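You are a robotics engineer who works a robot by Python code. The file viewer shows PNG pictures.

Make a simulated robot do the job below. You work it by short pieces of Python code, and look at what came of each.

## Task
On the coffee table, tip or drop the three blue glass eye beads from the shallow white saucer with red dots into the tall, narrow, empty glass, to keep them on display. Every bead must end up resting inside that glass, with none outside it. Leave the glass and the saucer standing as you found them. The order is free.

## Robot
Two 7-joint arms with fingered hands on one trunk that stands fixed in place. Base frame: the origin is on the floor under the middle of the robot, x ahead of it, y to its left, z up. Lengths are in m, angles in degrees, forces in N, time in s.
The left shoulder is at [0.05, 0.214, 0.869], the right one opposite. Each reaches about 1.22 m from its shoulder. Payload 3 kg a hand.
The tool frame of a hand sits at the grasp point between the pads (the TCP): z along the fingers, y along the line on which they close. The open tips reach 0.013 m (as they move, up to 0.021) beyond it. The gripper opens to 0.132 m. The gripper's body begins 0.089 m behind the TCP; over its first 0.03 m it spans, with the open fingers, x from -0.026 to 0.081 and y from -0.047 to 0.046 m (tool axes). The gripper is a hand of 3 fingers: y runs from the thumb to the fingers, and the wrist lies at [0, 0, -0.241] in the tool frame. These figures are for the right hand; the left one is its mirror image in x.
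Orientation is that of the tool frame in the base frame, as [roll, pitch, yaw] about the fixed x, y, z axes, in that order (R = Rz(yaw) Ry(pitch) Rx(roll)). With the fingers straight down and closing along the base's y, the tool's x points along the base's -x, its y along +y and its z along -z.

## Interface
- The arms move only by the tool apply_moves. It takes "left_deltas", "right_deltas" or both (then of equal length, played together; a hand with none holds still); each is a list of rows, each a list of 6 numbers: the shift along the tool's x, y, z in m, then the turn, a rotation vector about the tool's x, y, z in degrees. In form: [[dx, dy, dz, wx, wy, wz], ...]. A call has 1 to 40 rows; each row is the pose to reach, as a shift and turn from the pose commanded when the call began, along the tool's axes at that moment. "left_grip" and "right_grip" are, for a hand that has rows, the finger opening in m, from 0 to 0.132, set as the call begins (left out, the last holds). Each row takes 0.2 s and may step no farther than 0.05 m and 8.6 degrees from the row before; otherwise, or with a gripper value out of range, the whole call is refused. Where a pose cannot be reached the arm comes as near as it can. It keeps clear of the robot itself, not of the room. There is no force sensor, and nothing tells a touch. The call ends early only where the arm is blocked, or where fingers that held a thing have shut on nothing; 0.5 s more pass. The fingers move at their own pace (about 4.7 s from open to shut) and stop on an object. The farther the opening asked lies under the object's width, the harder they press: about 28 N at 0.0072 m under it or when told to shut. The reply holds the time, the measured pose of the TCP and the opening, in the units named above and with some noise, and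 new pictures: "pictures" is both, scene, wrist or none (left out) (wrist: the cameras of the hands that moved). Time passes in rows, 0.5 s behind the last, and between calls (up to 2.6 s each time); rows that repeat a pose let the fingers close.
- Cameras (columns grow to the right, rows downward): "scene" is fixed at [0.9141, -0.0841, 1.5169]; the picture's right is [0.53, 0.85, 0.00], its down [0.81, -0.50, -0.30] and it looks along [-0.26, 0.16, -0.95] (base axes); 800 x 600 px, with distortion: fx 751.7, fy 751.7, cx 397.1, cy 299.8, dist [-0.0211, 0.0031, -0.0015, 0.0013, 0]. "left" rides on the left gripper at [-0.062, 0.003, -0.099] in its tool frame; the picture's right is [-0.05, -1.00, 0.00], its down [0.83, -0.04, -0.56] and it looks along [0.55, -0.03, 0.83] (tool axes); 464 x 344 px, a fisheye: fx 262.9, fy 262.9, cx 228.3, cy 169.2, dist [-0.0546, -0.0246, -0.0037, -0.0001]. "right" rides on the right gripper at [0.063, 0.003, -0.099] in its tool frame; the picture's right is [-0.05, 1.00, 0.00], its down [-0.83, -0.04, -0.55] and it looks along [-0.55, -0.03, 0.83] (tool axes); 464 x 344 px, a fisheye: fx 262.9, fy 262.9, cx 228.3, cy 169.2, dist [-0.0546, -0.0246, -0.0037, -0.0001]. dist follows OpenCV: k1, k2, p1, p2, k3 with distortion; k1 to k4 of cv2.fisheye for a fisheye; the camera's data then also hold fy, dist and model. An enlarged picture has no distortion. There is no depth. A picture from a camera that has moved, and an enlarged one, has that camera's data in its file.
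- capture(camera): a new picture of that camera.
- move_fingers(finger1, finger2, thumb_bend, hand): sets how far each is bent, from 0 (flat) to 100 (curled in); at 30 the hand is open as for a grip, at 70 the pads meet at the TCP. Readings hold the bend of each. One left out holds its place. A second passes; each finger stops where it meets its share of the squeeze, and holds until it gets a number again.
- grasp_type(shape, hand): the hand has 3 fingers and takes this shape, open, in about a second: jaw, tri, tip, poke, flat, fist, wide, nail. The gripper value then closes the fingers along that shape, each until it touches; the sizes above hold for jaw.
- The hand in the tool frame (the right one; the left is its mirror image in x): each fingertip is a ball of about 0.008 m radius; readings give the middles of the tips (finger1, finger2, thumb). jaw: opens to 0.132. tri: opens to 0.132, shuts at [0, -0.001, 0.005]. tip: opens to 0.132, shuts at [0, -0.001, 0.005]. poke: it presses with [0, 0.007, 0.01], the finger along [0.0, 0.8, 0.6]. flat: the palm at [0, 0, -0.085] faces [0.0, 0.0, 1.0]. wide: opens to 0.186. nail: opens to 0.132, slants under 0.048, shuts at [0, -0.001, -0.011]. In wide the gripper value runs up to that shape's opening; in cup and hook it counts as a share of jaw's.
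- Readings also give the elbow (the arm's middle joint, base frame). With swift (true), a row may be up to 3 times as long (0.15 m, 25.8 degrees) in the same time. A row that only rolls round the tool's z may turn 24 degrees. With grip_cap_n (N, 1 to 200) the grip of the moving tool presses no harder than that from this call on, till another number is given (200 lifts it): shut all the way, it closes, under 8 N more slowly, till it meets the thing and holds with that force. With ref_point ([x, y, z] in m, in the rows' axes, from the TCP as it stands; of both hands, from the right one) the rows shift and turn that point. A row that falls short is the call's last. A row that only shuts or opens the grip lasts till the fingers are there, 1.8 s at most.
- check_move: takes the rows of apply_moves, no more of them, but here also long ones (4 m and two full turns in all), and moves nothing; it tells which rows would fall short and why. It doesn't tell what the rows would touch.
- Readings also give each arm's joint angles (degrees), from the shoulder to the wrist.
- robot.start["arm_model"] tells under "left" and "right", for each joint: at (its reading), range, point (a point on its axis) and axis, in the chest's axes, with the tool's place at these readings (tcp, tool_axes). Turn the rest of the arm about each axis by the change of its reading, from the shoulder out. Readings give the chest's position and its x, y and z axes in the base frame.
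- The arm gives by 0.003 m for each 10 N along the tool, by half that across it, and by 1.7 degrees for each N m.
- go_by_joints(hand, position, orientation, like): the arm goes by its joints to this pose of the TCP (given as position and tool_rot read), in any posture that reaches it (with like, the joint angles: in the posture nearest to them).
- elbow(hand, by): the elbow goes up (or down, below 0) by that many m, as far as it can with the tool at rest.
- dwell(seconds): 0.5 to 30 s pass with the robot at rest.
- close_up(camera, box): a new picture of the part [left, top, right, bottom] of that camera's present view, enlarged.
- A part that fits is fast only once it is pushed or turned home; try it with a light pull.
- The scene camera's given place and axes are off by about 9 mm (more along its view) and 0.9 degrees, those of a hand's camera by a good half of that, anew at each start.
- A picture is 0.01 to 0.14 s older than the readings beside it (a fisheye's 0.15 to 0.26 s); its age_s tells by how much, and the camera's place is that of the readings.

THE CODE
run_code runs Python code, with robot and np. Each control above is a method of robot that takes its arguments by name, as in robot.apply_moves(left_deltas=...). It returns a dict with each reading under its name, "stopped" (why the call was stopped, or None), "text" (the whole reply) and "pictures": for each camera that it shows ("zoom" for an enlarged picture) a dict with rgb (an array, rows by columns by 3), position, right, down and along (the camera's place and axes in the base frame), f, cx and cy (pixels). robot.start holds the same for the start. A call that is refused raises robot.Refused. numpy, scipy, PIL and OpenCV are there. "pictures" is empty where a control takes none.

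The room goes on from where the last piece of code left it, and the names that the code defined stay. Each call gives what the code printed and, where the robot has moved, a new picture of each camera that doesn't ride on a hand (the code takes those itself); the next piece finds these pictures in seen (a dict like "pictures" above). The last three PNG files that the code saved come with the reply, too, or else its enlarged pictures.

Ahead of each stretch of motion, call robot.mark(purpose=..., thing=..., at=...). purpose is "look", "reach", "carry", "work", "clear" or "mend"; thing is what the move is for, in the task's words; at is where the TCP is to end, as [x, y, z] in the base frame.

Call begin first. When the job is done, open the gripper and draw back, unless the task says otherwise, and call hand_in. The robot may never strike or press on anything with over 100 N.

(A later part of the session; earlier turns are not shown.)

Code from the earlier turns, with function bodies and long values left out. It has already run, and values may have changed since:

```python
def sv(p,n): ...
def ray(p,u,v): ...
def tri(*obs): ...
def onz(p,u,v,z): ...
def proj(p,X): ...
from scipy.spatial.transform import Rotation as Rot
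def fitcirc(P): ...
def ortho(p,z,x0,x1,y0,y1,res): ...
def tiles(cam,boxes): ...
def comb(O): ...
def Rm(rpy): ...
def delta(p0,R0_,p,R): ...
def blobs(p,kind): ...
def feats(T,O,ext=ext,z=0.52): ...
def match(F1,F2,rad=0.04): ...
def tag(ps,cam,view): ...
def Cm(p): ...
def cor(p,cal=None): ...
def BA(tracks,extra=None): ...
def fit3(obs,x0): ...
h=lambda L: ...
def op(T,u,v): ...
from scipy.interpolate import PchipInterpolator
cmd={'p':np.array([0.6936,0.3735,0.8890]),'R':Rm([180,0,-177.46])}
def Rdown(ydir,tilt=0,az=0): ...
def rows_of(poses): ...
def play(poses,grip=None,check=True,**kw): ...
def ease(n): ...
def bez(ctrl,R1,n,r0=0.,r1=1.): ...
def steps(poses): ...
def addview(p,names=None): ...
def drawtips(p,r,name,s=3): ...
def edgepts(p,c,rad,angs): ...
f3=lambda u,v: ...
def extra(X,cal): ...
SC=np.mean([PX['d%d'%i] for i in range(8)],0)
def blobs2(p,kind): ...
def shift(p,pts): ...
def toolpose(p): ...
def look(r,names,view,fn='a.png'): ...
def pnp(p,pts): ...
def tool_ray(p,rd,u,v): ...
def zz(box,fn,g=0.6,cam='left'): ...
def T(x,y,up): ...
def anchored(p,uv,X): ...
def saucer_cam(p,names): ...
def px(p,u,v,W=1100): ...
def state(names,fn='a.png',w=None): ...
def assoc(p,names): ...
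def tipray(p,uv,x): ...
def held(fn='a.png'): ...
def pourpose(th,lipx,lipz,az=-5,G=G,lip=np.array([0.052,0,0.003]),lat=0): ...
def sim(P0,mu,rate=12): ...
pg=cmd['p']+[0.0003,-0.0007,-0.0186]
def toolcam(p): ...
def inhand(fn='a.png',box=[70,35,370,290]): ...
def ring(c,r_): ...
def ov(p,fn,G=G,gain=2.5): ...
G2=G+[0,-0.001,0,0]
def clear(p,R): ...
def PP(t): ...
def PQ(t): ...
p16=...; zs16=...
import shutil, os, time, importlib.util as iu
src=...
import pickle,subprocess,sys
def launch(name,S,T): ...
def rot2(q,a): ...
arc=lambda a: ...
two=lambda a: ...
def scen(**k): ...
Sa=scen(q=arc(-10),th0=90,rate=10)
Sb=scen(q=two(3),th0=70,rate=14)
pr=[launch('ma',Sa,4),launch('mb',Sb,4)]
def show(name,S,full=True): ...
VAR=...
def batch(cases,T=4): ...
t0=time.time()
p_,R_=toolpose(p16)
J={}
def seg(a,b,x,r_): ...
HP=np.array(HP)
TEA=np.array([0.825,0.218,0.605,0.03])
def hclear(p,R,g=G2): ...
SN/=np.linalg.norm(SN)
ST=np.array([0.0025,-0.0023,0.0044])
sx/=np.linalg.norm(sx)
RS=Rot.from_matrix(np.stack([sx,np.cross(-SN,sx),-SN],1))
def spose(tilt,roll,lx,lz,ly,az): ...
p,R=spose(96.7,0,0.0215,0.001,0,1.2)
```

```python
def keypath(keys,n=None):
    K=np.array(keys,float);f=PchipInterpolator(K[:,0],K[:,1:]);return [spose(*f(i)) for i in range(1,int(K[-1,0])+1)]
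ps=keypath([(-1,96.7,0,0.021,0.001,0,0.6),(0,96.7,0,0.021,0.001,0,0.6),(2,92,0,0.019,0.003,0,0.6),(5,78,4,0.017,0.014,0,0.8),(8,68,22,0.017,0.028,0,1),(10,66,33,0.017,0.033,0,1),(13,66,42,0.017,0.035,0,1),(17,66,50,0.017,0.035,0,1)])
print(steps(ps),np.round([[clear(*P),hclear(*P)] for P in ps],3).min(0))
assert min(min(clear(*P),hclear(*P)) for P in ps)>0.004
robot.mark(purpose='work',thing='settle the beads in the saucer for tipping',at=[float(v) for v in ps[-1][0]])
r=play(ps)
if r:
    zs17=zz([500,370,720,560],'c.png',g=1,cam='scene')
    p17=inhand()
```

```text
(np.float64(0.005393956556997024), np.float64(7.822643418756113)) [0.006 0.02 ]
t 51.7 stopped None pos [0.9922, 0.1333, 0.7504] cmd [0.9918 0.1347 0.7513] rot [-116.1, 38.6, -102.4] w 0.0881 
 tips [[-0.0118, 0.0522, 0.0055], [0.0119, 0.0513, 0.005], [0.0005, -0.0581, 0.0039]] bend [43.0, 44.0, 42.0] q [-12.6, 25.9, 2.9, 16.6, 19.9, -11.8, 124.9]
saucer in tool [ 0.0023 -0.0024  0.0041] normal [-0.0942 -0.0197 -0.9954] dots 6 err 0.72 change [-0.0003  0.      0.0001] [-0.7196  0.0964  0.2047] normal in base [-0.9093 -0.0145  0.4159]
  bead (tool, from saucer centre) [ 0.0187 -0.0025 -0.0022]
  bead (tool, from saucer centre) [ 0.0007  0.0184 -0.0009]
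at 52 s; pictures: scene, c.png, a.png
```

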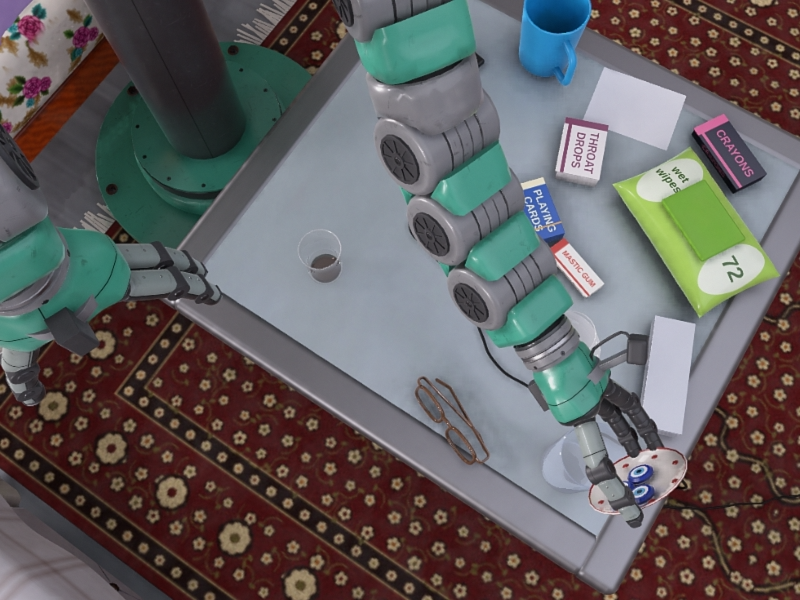

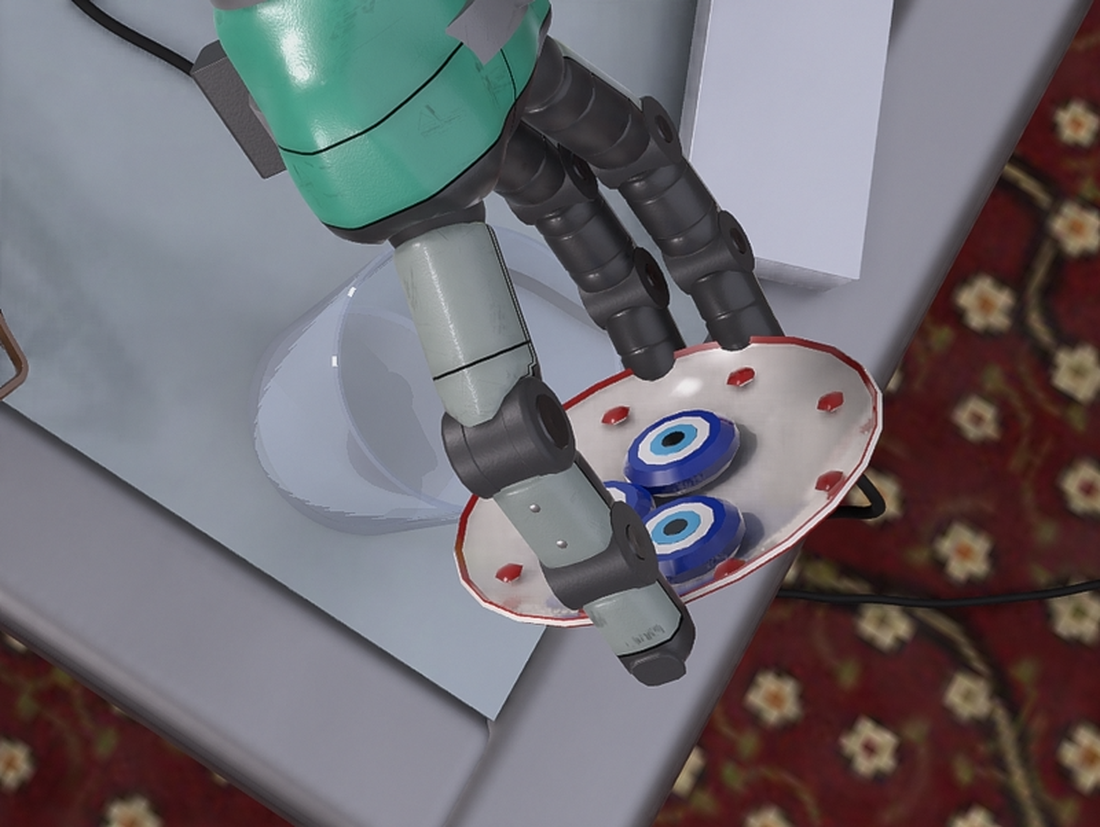

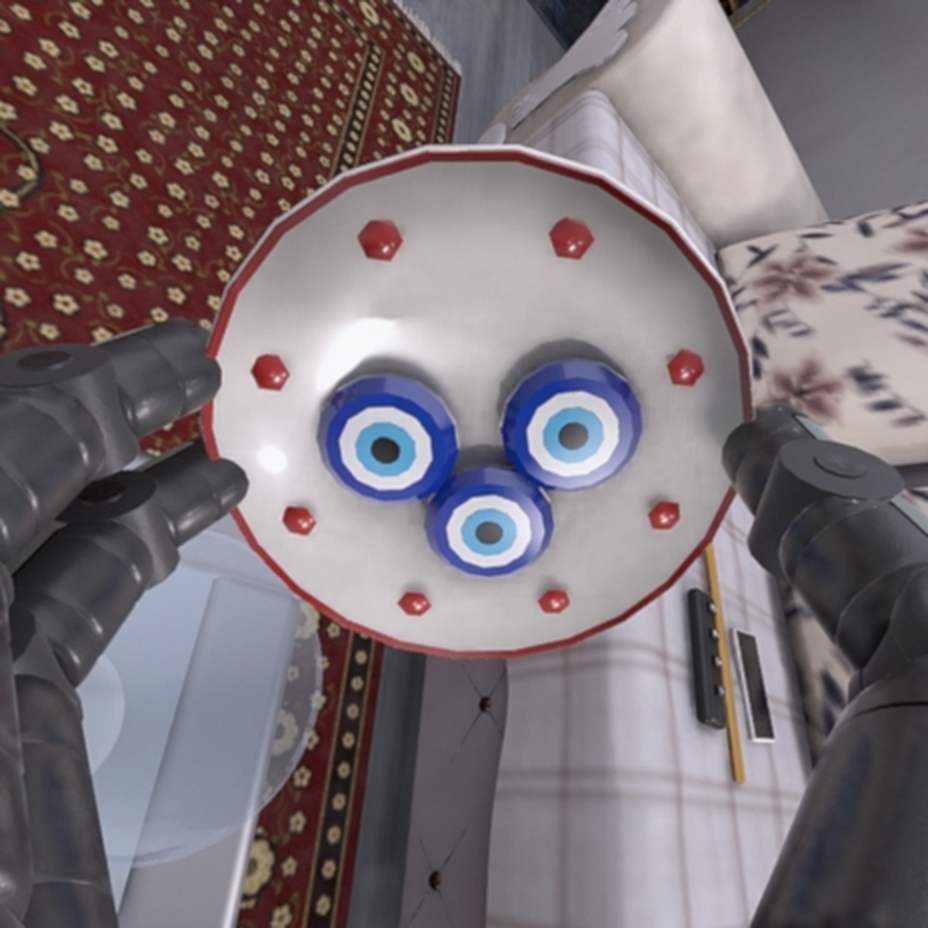

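```python
ps=keypath([(0,66,50,0.017,0.035,0,1),(5,72,58,0.017,0.035,0,1)])
assert min(min(clear(*P),hclear(*P)) for P in ps)>0.008
r=play(ps)
if r: p18=inhand()
```

```text
t 53.1 stopped None pos [0.9854, 0.1346, 0.7529] cmd [0.9868 0.1345 0.7526] rot [-107.1, 31.9, -94.0] w 0.0881 
 tips [[-0.0118, 0.0522, 0.0055], [0.0119, 0.0513, 0.005], [0.0005, -0.0581, 0.0039]] bend [43.0, 44.0, 42.0] q [-11.9, 26.3, 1.8, 17.5, 19.0, -15.2, 136.1]
saucer in tool [ 0.0023 -0.0024  0.0041] normal [-0.0915 -0.0192 -0.9956] dots 7 err 0.66 change [-0. -0.  0.] [ 0.02   -0.157  -0.0715] normal in base [-0.9496 -0.0203  0.3128]
  bead (tool, from saucer centre) [ 0.0189 -0.0024 -0.0022]
  bead (tool, from saucer centre) [ 0.0006  0.0185 -0.0009]
  bead (tool, from saucer centre) [-0.008  -0.0079  0.0004]
at 53 s; pictures: scene, a.png
```

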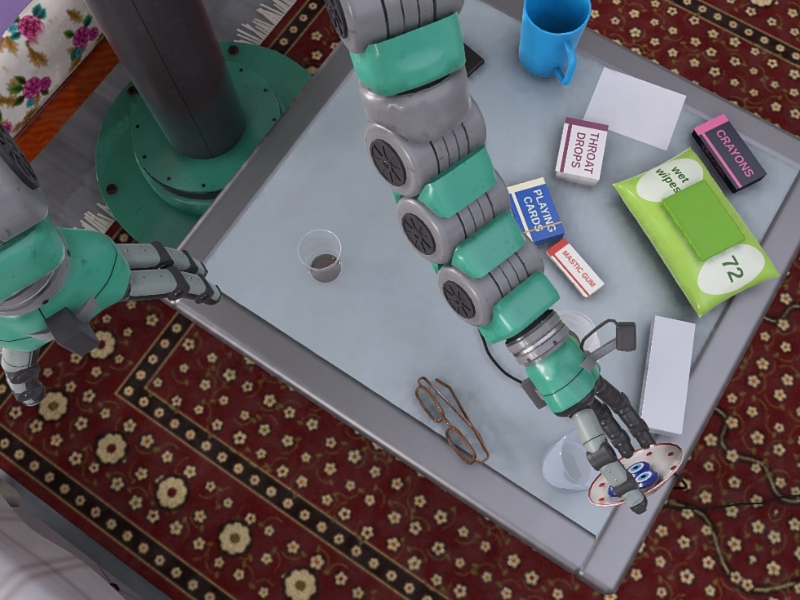

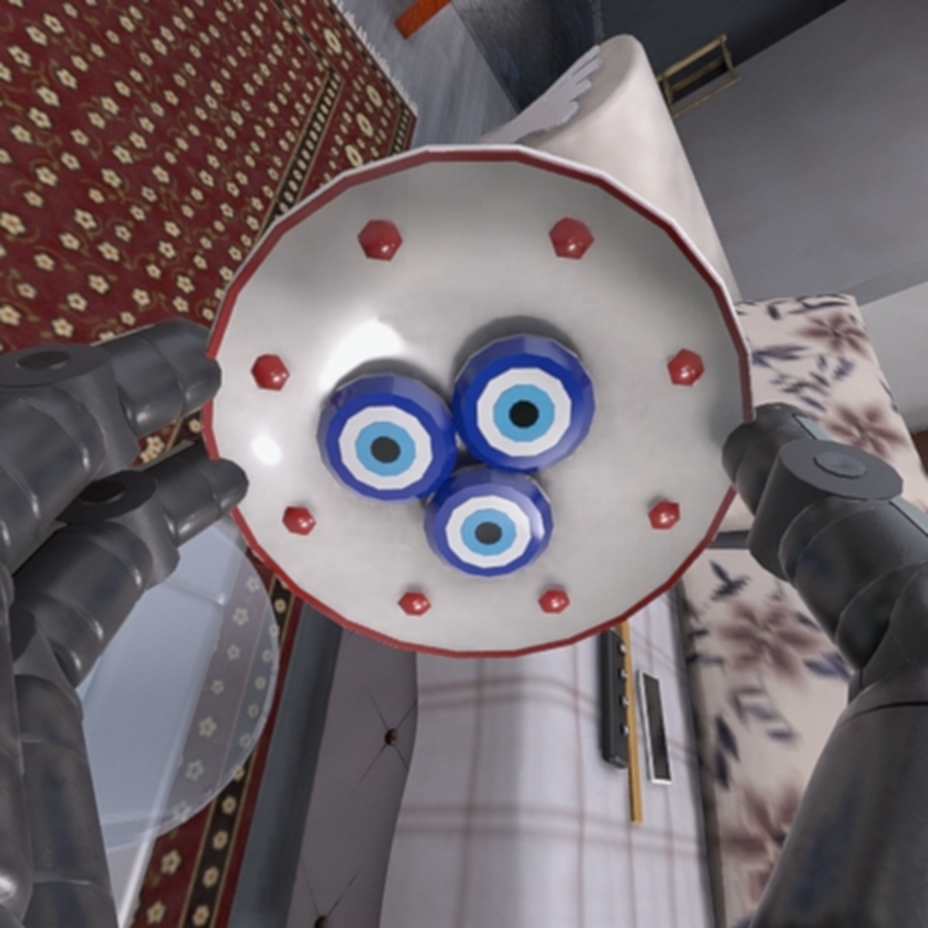

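```python
ps=keypath([(-1,72,58,0.017,0.035,0,1),(0,72,58,0.017,0.035,0,1),(4,74,38,0.022,0.024,-0.001,1.5),(7,78,24,0.027,0.011,-0.0025,2),(10,83,21,0.028,0.0065,-0.003,2),(11,84,21,0.028,0.0065,-0.003,2)])[:-1]
print(steps(ps),np.round([[clear(*P),hclear(*P)] for P in ps],4).min(0))
assert min(min(clear(*P),hclear(*P)) for P in ps)>0.004
robot.mark(purpose='work',thing='tip the beads from the saucer into the tall glass',at=[float(v) for v in spose(105,21,0.029,0.0065,-0.003,2)[0]])
r=play(ps)
if r:
    zs19=zz([500,370,720,560],'c.png',g=1,cam='scene')
    p19=inhand();ov(p19,'b.png',G=G2,gain=1.3)
    for az in (-2,2,6):
        print(az,robot.check_move(left_deltas=rows_of([spose(t,21,0.029,0.0065,-0.003,az) for t in range(90,117,2)]))['text'].split('\n')[0])
```

```text
(np.float64(0.004548535869478921), np.float64(6.55922912453979)) [0.0063 0.0142]
t 55.3 stopped None pos [0.9895, 0.1326, 0.7283] cmd [0.9889 0.132  0.7279] rot [-96.2, 69.0, -92.7] w 0.0881 
 tips [[-0.0118, 0.0522, 0.0055], [0.0119, 0.0513, 0.005], [0.0005, -0.0581, 0.0039]] bend [43.0, 44.0, 42.0] q [-11.2, 29.7, 1.5, 16.2, 12.7, -20.7, 105.3]
saucer in tool [ 0.0024 -0.0024  0.004 ] normal [-0.1049 -0.0194 -0.9943] dots 6 err 0.33 change [ 0.0001 -0.     -0.0001] [-0.0142  0.7724 -0.0292] normal in base [-0.9892 -0.0324  0.1432]
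  bead (tool, from saucer centre) [ 0.0187 -0.0024 -0.0024]
  bead (tool, from saucer centre) [ 0.0005  0.0184 -0.0009]
  bead (tool, from saucer centre) [-0.008  -0.0079  0.0005]
-2 left hand would fall short: row 13, 14 (row 13: joint 2 at its end (1 is at the shoulder); short by 0.004 m and 5.0 degrees; no clear posture reaches the last pose from here; it does with the tool turned by [3.0, 14.0, -5.0] degrees about the base axes)
2 left hand would fall short: row 12, 13, 14 (row 12: joint 2 at its end (1 is at the shoulder); short by 0.003 m and 3.0 degrees; no clear posture reaches the last pose from here; it does with the tool turned by [7.0, 6.0, -12.0] degrees about the base axes)
6 left hand would fall short: row 12, 13, 14 (row 12: joint 2 at its end (1 is at the shoulder); short by 0.003 m and 4.0 degrees; no clear posture reaches the last pose from here; it does with the tool turned by [6.0, 7.0, -12.0] degrees about the base axes)
at 55 s; pictures: scene, c.png, a.png, b.png
```

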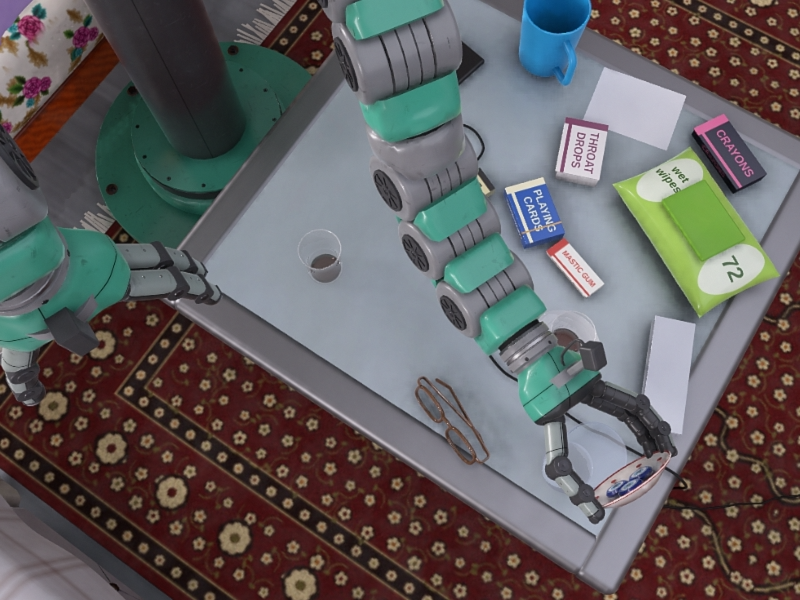

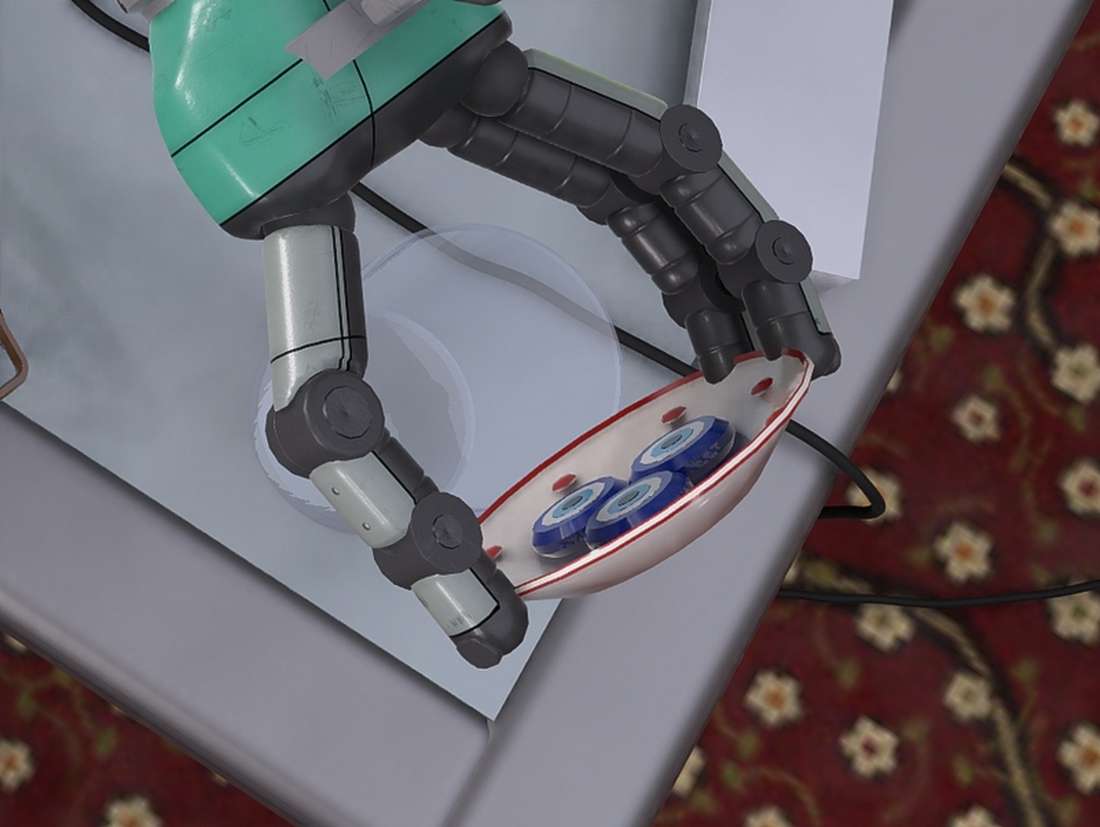

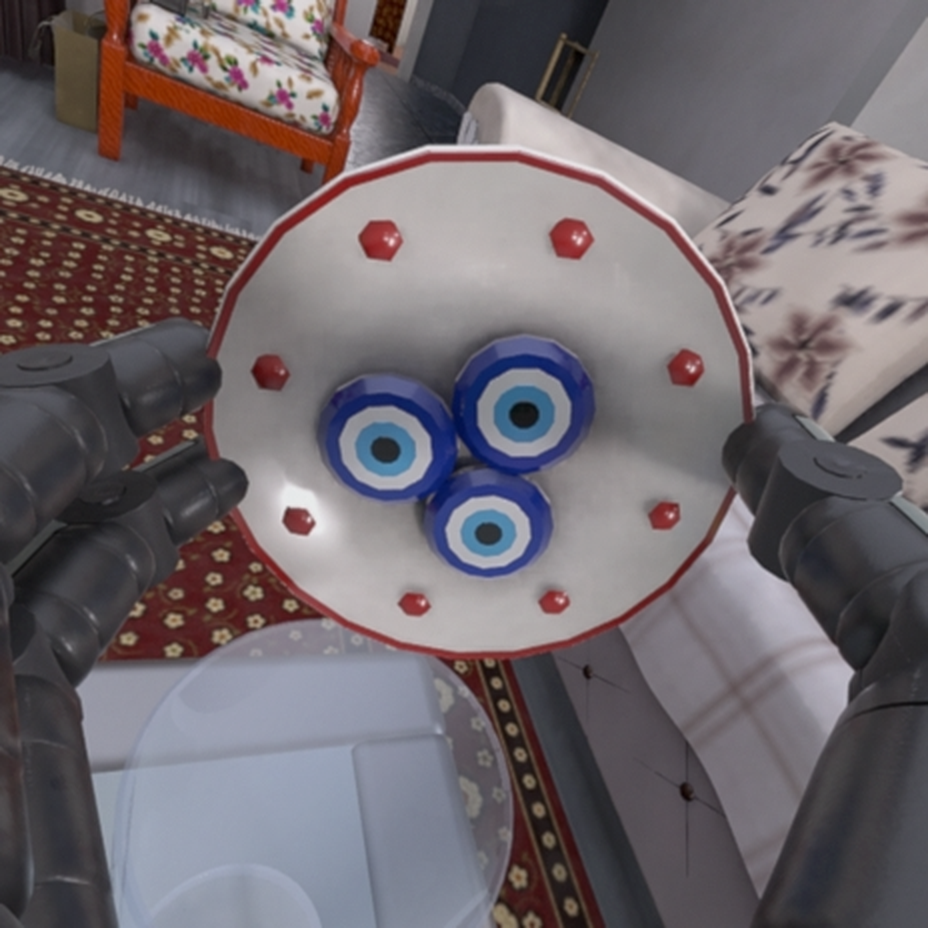

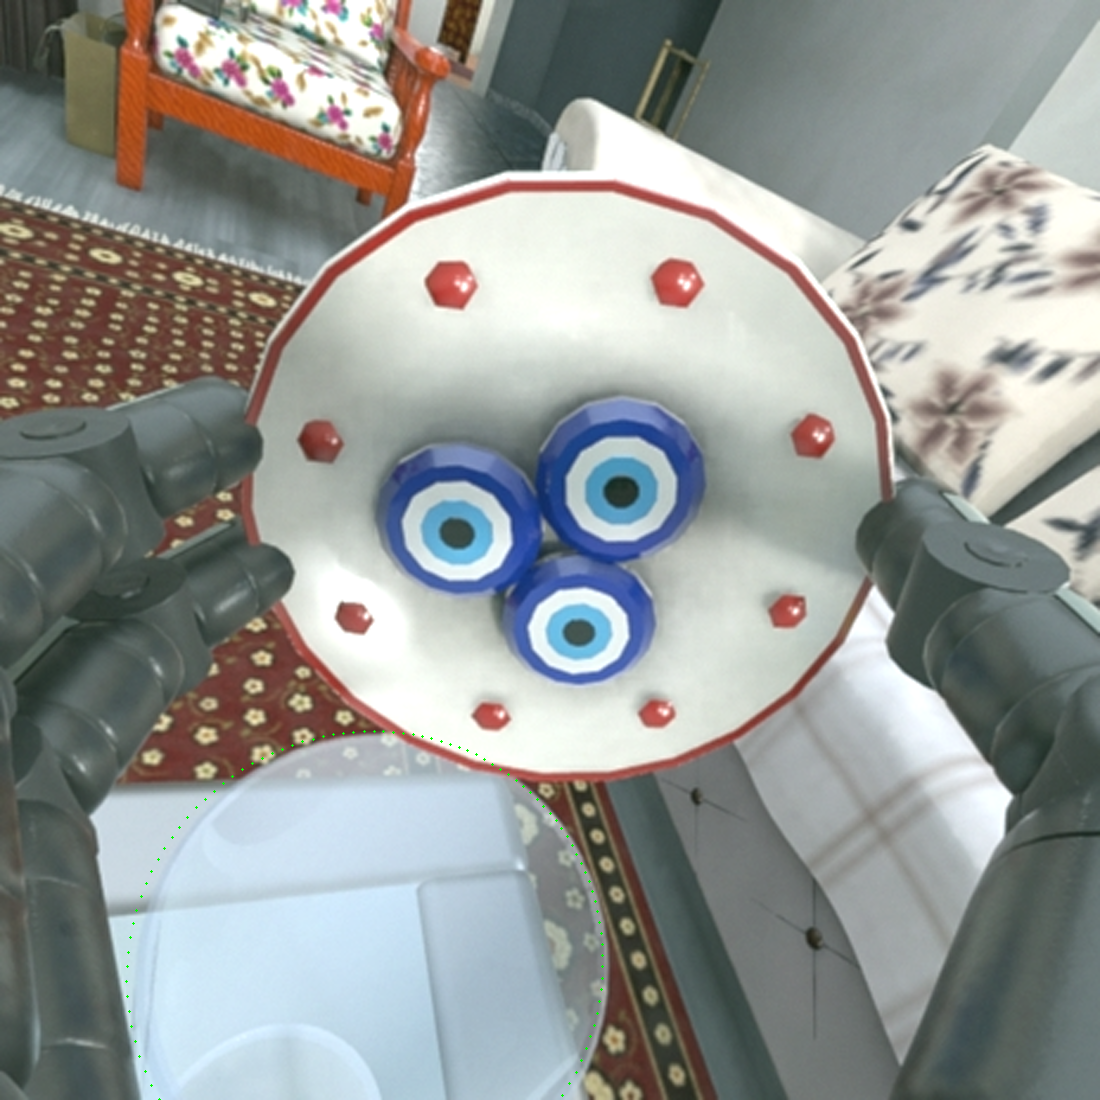

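```python
ps=keypath([(0,83,21,0.028,0.0065,-0.003,2),(3,89,21,0.0265,0.006,-0.004,1.5),(6,95,21,0.0265,0.006,-0.004,1),(12,107,20,0.029,0.0065,-0.004,0)])
print(steps(ps),np.round([[clear(*P),hclear(*P),hclear(*P,TEA)] for P in ps],4).min(0))
assert min(min(clear(*P),hclear(*P)) for P in ps)>0.004
r=play(ps)
if r:
    zs20=zz([500,370,720,560],'c.png',g=1,cam='scene')
    p20=inhand()
```

```text
(np.float64(0.002568027223008855), np.float64(2.0185422431304474)) [0.0063 0.0051 0.0378]
t 58.1 stopped None pos [0.9687, 0.1283, 0.7255] cmd [0.9687 0.1299 0.7256] rot [-40.6, 60.1, -43.5] w 0.0881 
 tips [[-0.0118, 0.0522, 0.0055], [0.0119, 0.0513, 0.005], [0.0005, -0.0581, 0.0039]] bend [43.0, 44.0, 42.0] q [-9.7, 36.6, 0.6, 10.8, 9.1, -28.5, 106.6]
saucer in tool [ 0.0025 -0.0023  0.0041] normal [-0.0985 -0.0127 -0.9951] dots 6 err 0.22 change [0.0001 0.0001 0.0001] [ 0.3742 -0.369  -0.1064] normal in base [-0.9584  0.0053 -0.2854]
at 58 s; pictures: scene, c.png, a.png
```

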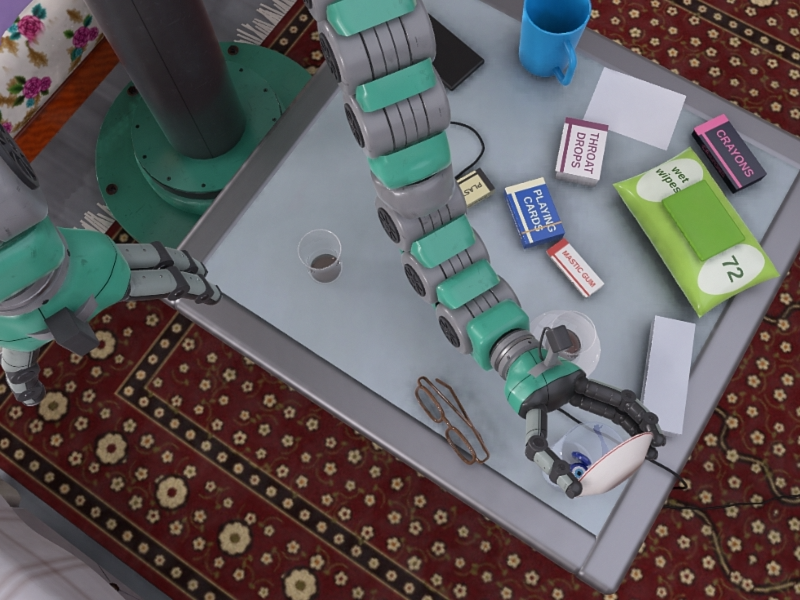

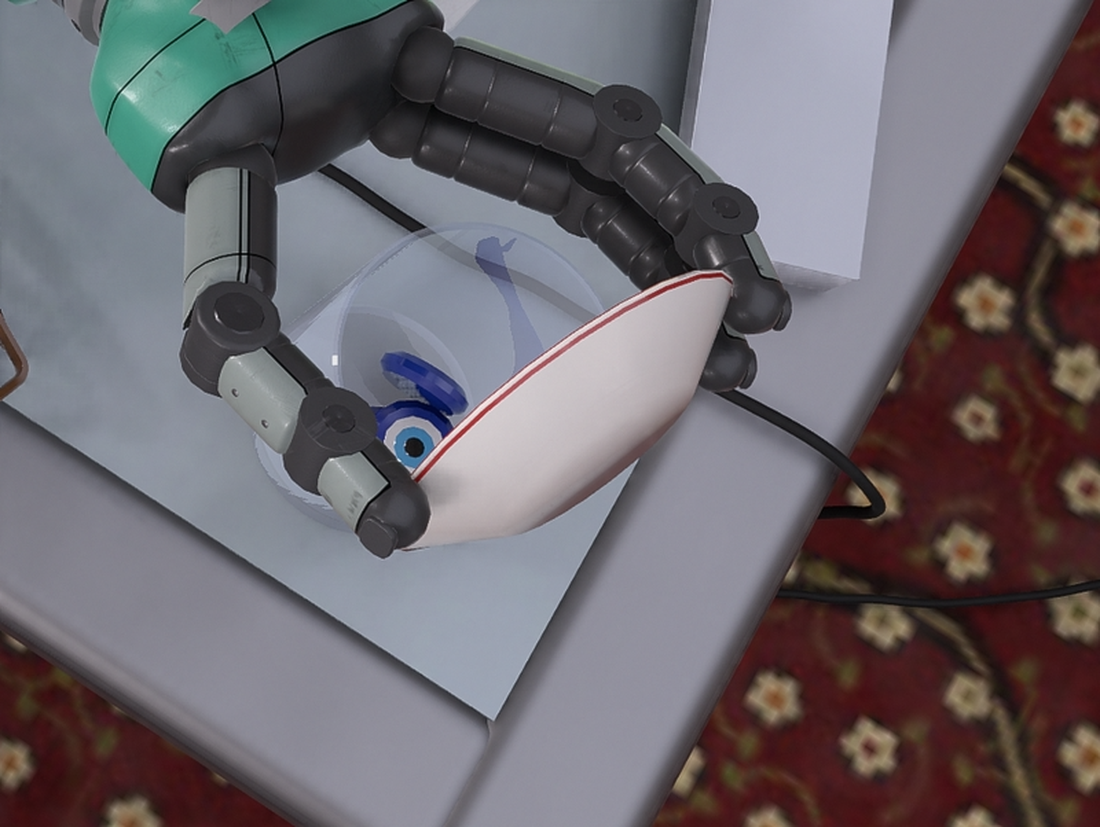

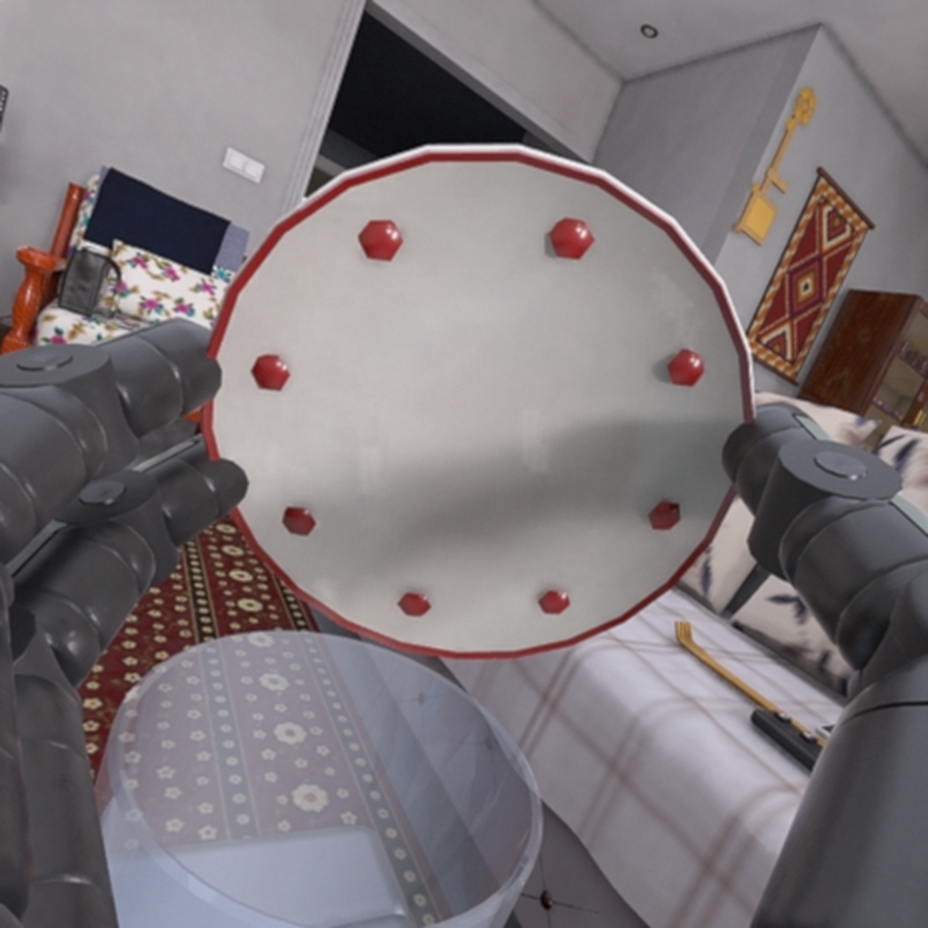

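```python
pd_=pg+[0.003,0.006,-0.0003];R5=Rdown(88,5,-2)
robot.mark(purpose='carry',thing='shallow white saucer with red dots',at=[float(v) for v in pd_])
ps=bez([[0.99,0.14,0.80],[0.78,0.08,0.80],pd_+[0,0,0.17],pd_+[0,0,0.06],pd_],R5,32,0.0,0.72)
T1=np.array([0.555,0.009,0.601,0.03])
print(steps(ps),np.round([[clear(*P),hclear(*P),hclear(*P,TEA),hclear(*P,T1)] for P in ps],4).min(0));print(np.array([p for p,_ in ps])[-8:])
assert min(min(clear(*P),hclear(*P)) for P in ps)>0.005 and steps(ps)[1]<8.5
r=play(ps)
if r:
    p21=inhand()
    z21=zz([530,410,640,505],'b.png',g=0.9,cam='scene')
```

```text
(np.float64(0.023073014819352727), np.float64(7.415772228204261)) [0.007  0.0058 0.0389 0.0777]
[[0.6935 0.0044 0.5904]
 [0.6921 0.0033 0.5767]
 [0.6913 0.0027 0.5649]
 [0.6909 0.0024 0.555 ]
 [0.6908 0.0023 0.5472]
 [0.6908 0.0023 0.5416]
 [0.6908 0.0023 0.5382]
 [0.6908 0.0023 0.5371]]
t 64.7 stopped None pos [0.6906, 0.0027, 0.5384] cmd [0.6908 0.0023 0.5371] rot [-179.8, 5.0, 178.1] w 0.088 
 tips [[-0.0118, 0.0522, 0.0055], [0.0119, 0.0513, 0.005], [0.0005, -0.0581, 0.0039]] bend [43.0, 44.0, 42.0] q [-0.8, 26.3, -14.6, 15.5, 6.0, 11.1, 113.1]
saucer in tool [ 0.0024 -0.0025  0.0044] normal [-0.0885 -0.0254 -0.9958] dots 8 err 0.36 change [-0.0001 -0.0001  0.0003] [-0.711  -0.5738  0.2281] normal in base [ 0.0007 -0.02    0.9998]
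at 65 s; pictures: scene, a.png, b.png
```

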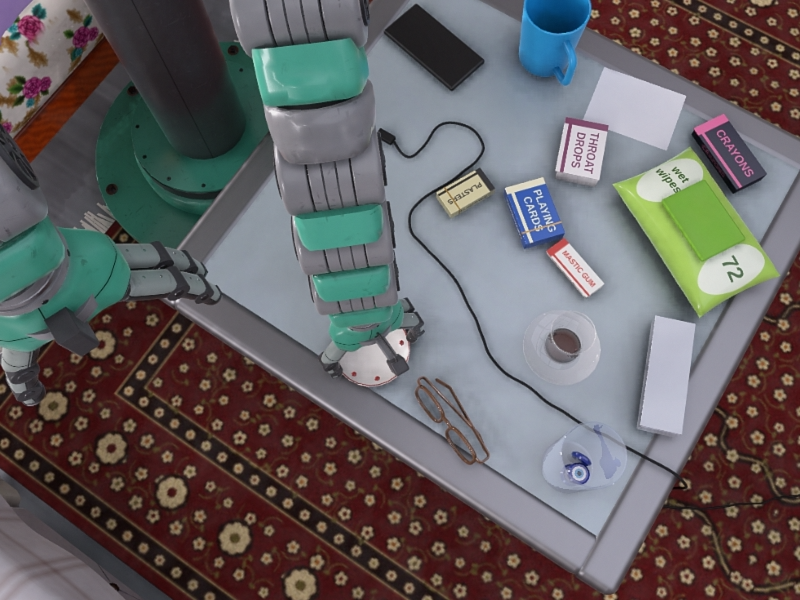

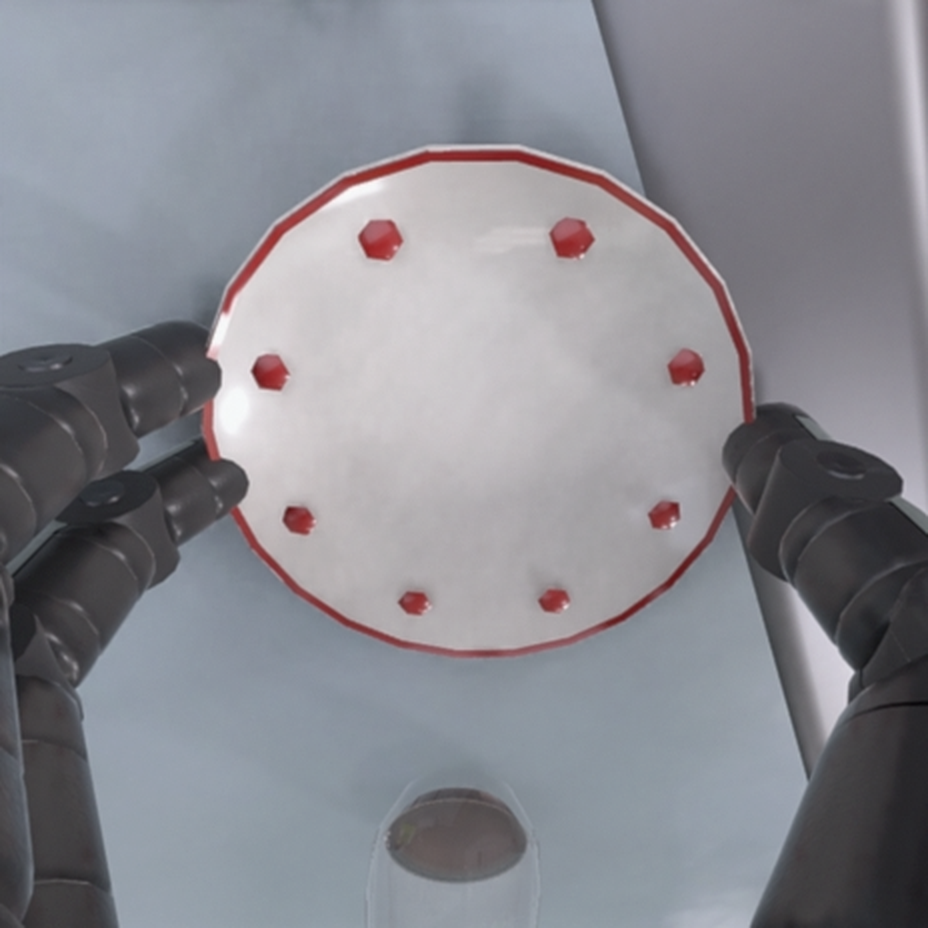

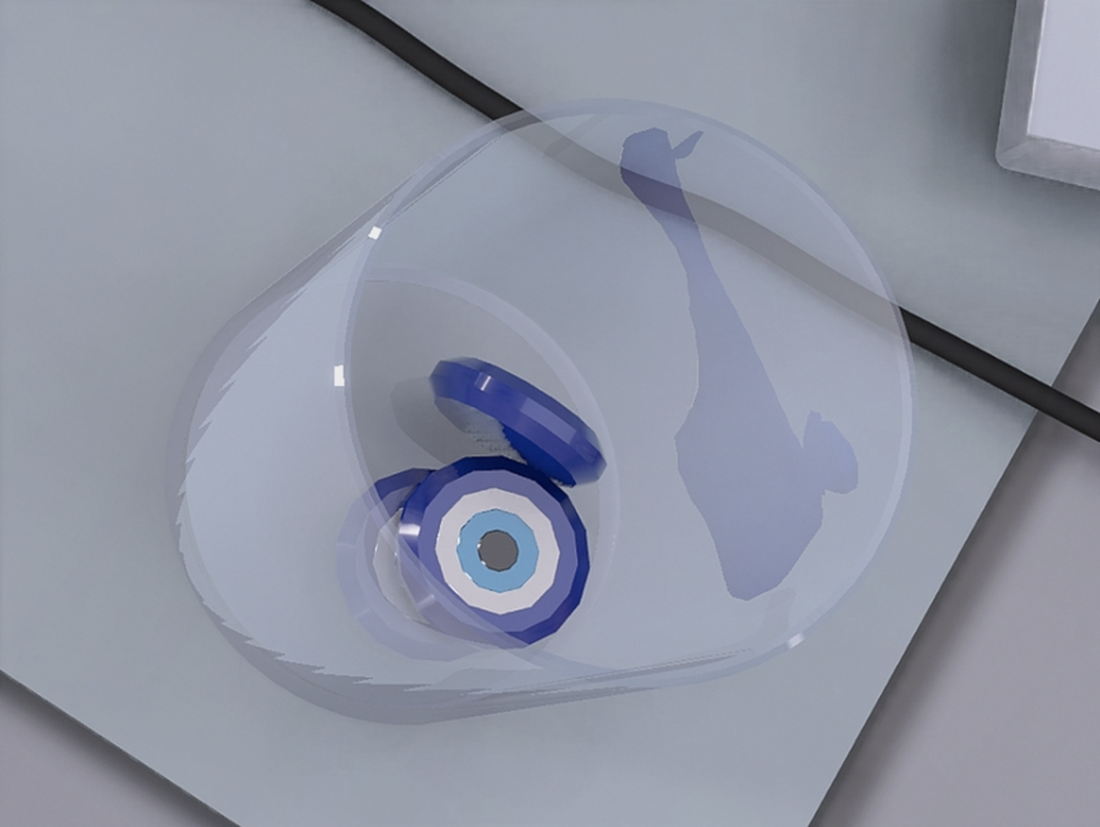

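```python
pd2=pd_+[0,0,-0.0022]
r=play([(pd2,R5)])
robot.mark(purpose='clear',thing='shallow white saucer with red dots',at=[0.68,0.14,0.78])
r=play([(pd2,R5)],grip=0.12,grip_cap_n=200)
assert r['left_width']>0.114
r=play(bez([pd2+[0,0,0.08],pd2+[0,0,0.18],[0.68,0.14,0.78]],Rdown(92),15),grip=0.132)
zf=robot.close_up(camera='scene',box=[310,290,440,410])['pictures']['zoom'];sv(zf,'a.png');tag([zf],'scene','S')
print(np.mean([onz(cor(zf),u,v,SC[2]) for u,v,a in blobs(zf,'red') if a<5000],0)-SC,len(blobs(zf,'red')))
z22=zz([530,410,640,505],'b.png',g=0.9,cam='scene');z23=zz([330,145,380,195],'c.png',cam='right',g=1)
```

```text
t 65.2 stopped None pos [0.6904, 0.0014, 0.5362] cmd [0.6908 0.0023 0.5349] rot [-179.8, 5.0, 178.1] w 0.088 
 tips [[-0.0118, 0.0522, 0.0055], [0.0119, 0.0513, 0.005], [0.0005, -0.0581, 0.0039]] bend [43.0, 44.0, 42.0] q [-0.8, 26.4, -14.6, 15.4, 5.9, 11.1, 113.1]
t 66.7 stopped None pos [0.6902, 0.0015, 0.5357] cmd [0.6908 0.0023 0.5349] rot [-179.8, 5.0, 178.1] w 0.1181 
 tips [[-0.0123, 0.0677, 0.0051], [0.0118, 0.0681, 0.0058], [-0.0004, -0.0697, 0.0042]] bend [33.0, 34.0, 35.0] q [-0.8, 26.4, -14.6, 15.4, 5.8, 11.1, 113.2]
t 70.1 stopped None pos [0.681, 0.1391, 0.7793] cmd [0.68 0.14 0.78] rot [-179.9, 0.1, -177.9] w 0.1311 
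 tips [[-0.0122, 0.0737, 0.0052], [0.0121, 0.0745, 0.0053], [0.0005, -0.0743, 0.004]] bend [30.0, 30.0, 31.0] q [1.4, 16.6, -7.7, 19.1, 12.3, 17.8, 95.2]
[-0.0018 -0.0015  0.    ] 8
at 70 s; pictures: scene, a.png, b.png, c.png
```

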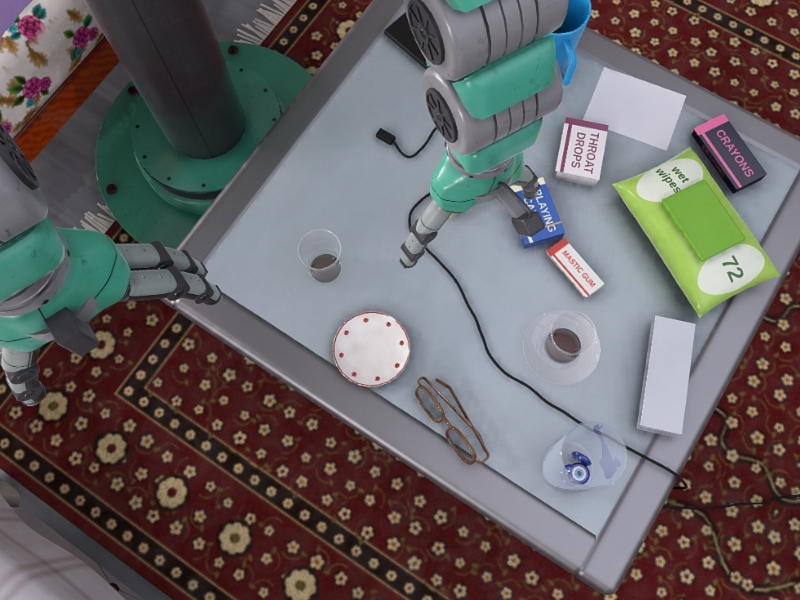

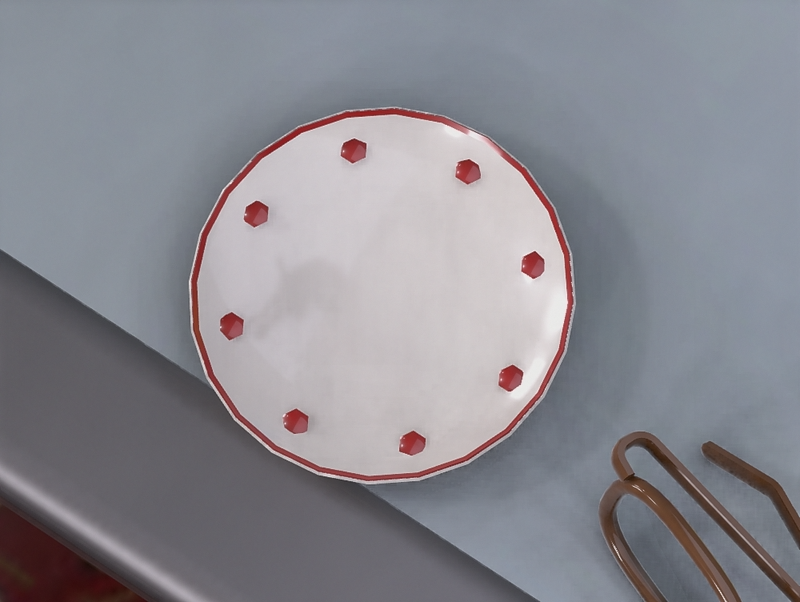

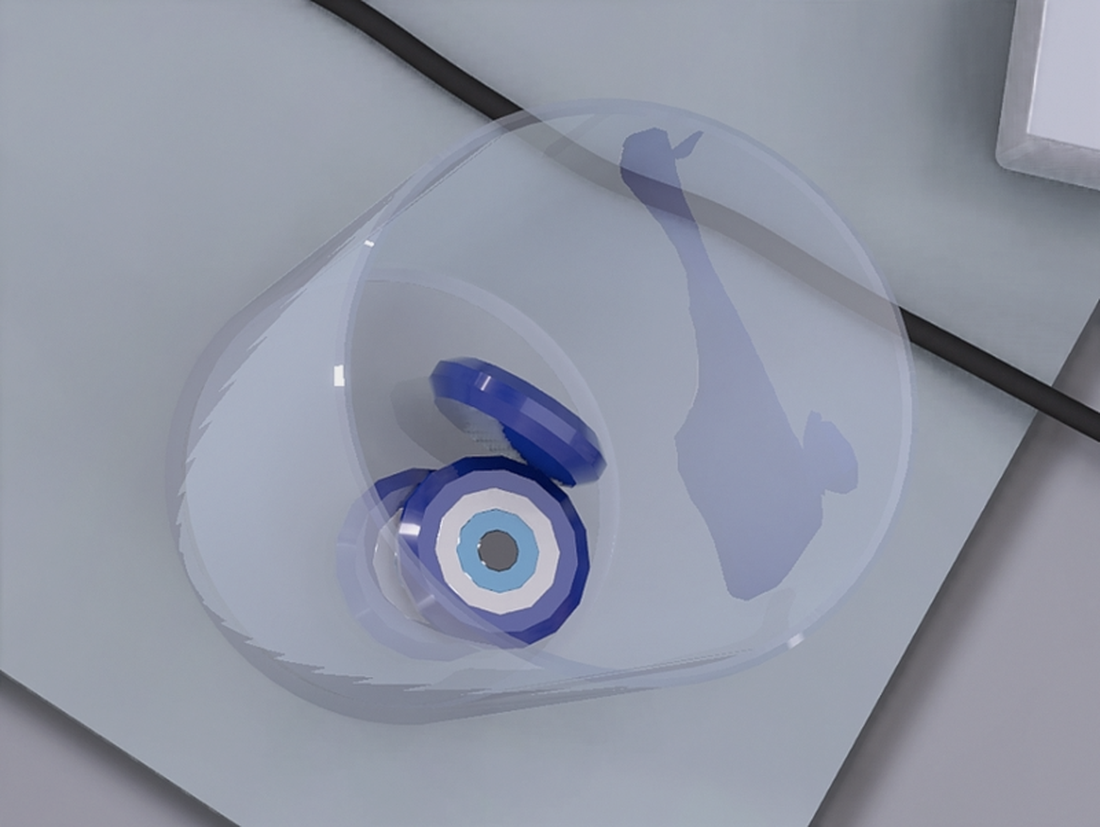

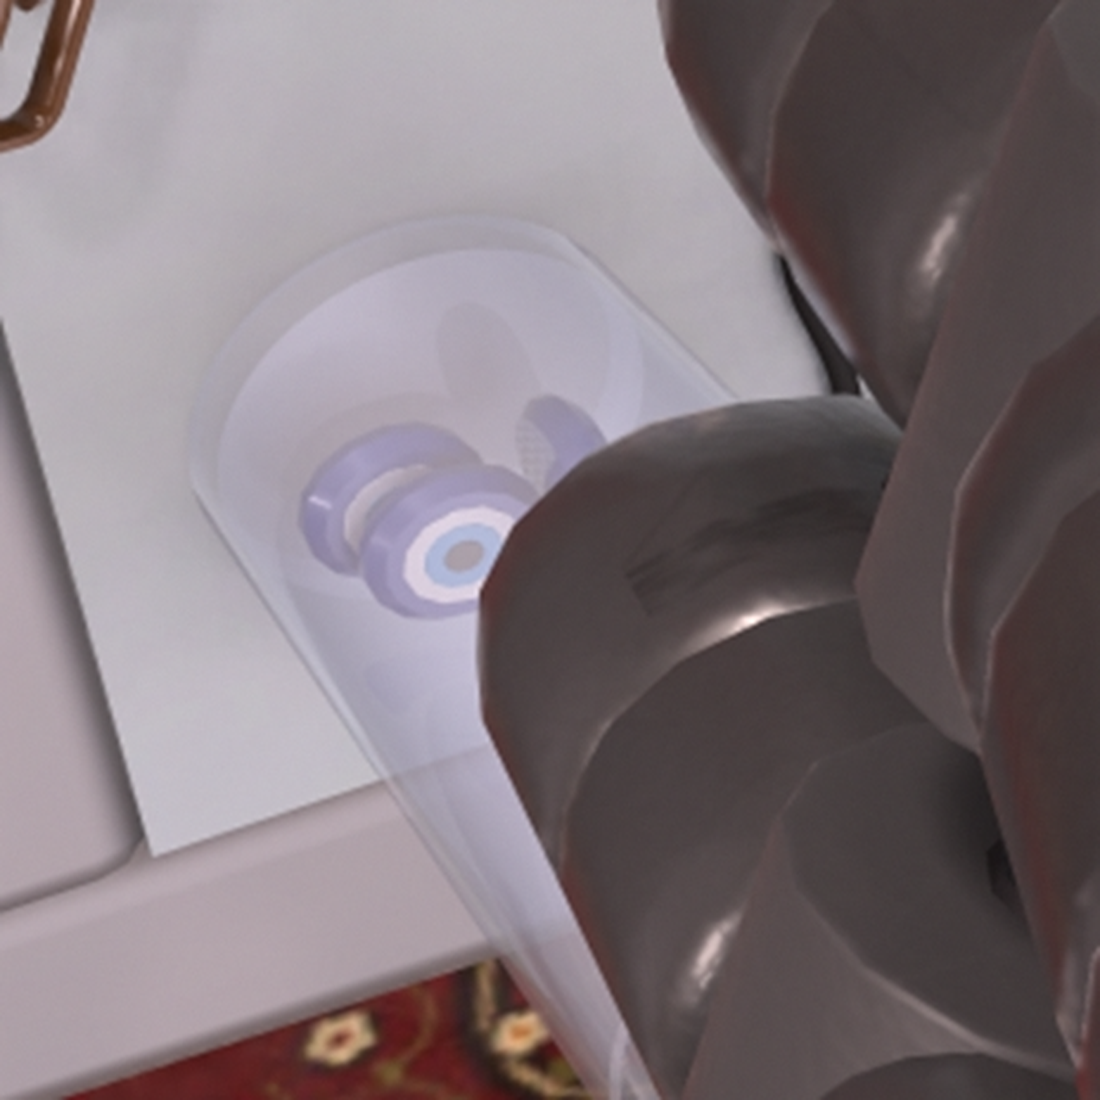

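Request:
hand_in()

```text
Handed in.
```

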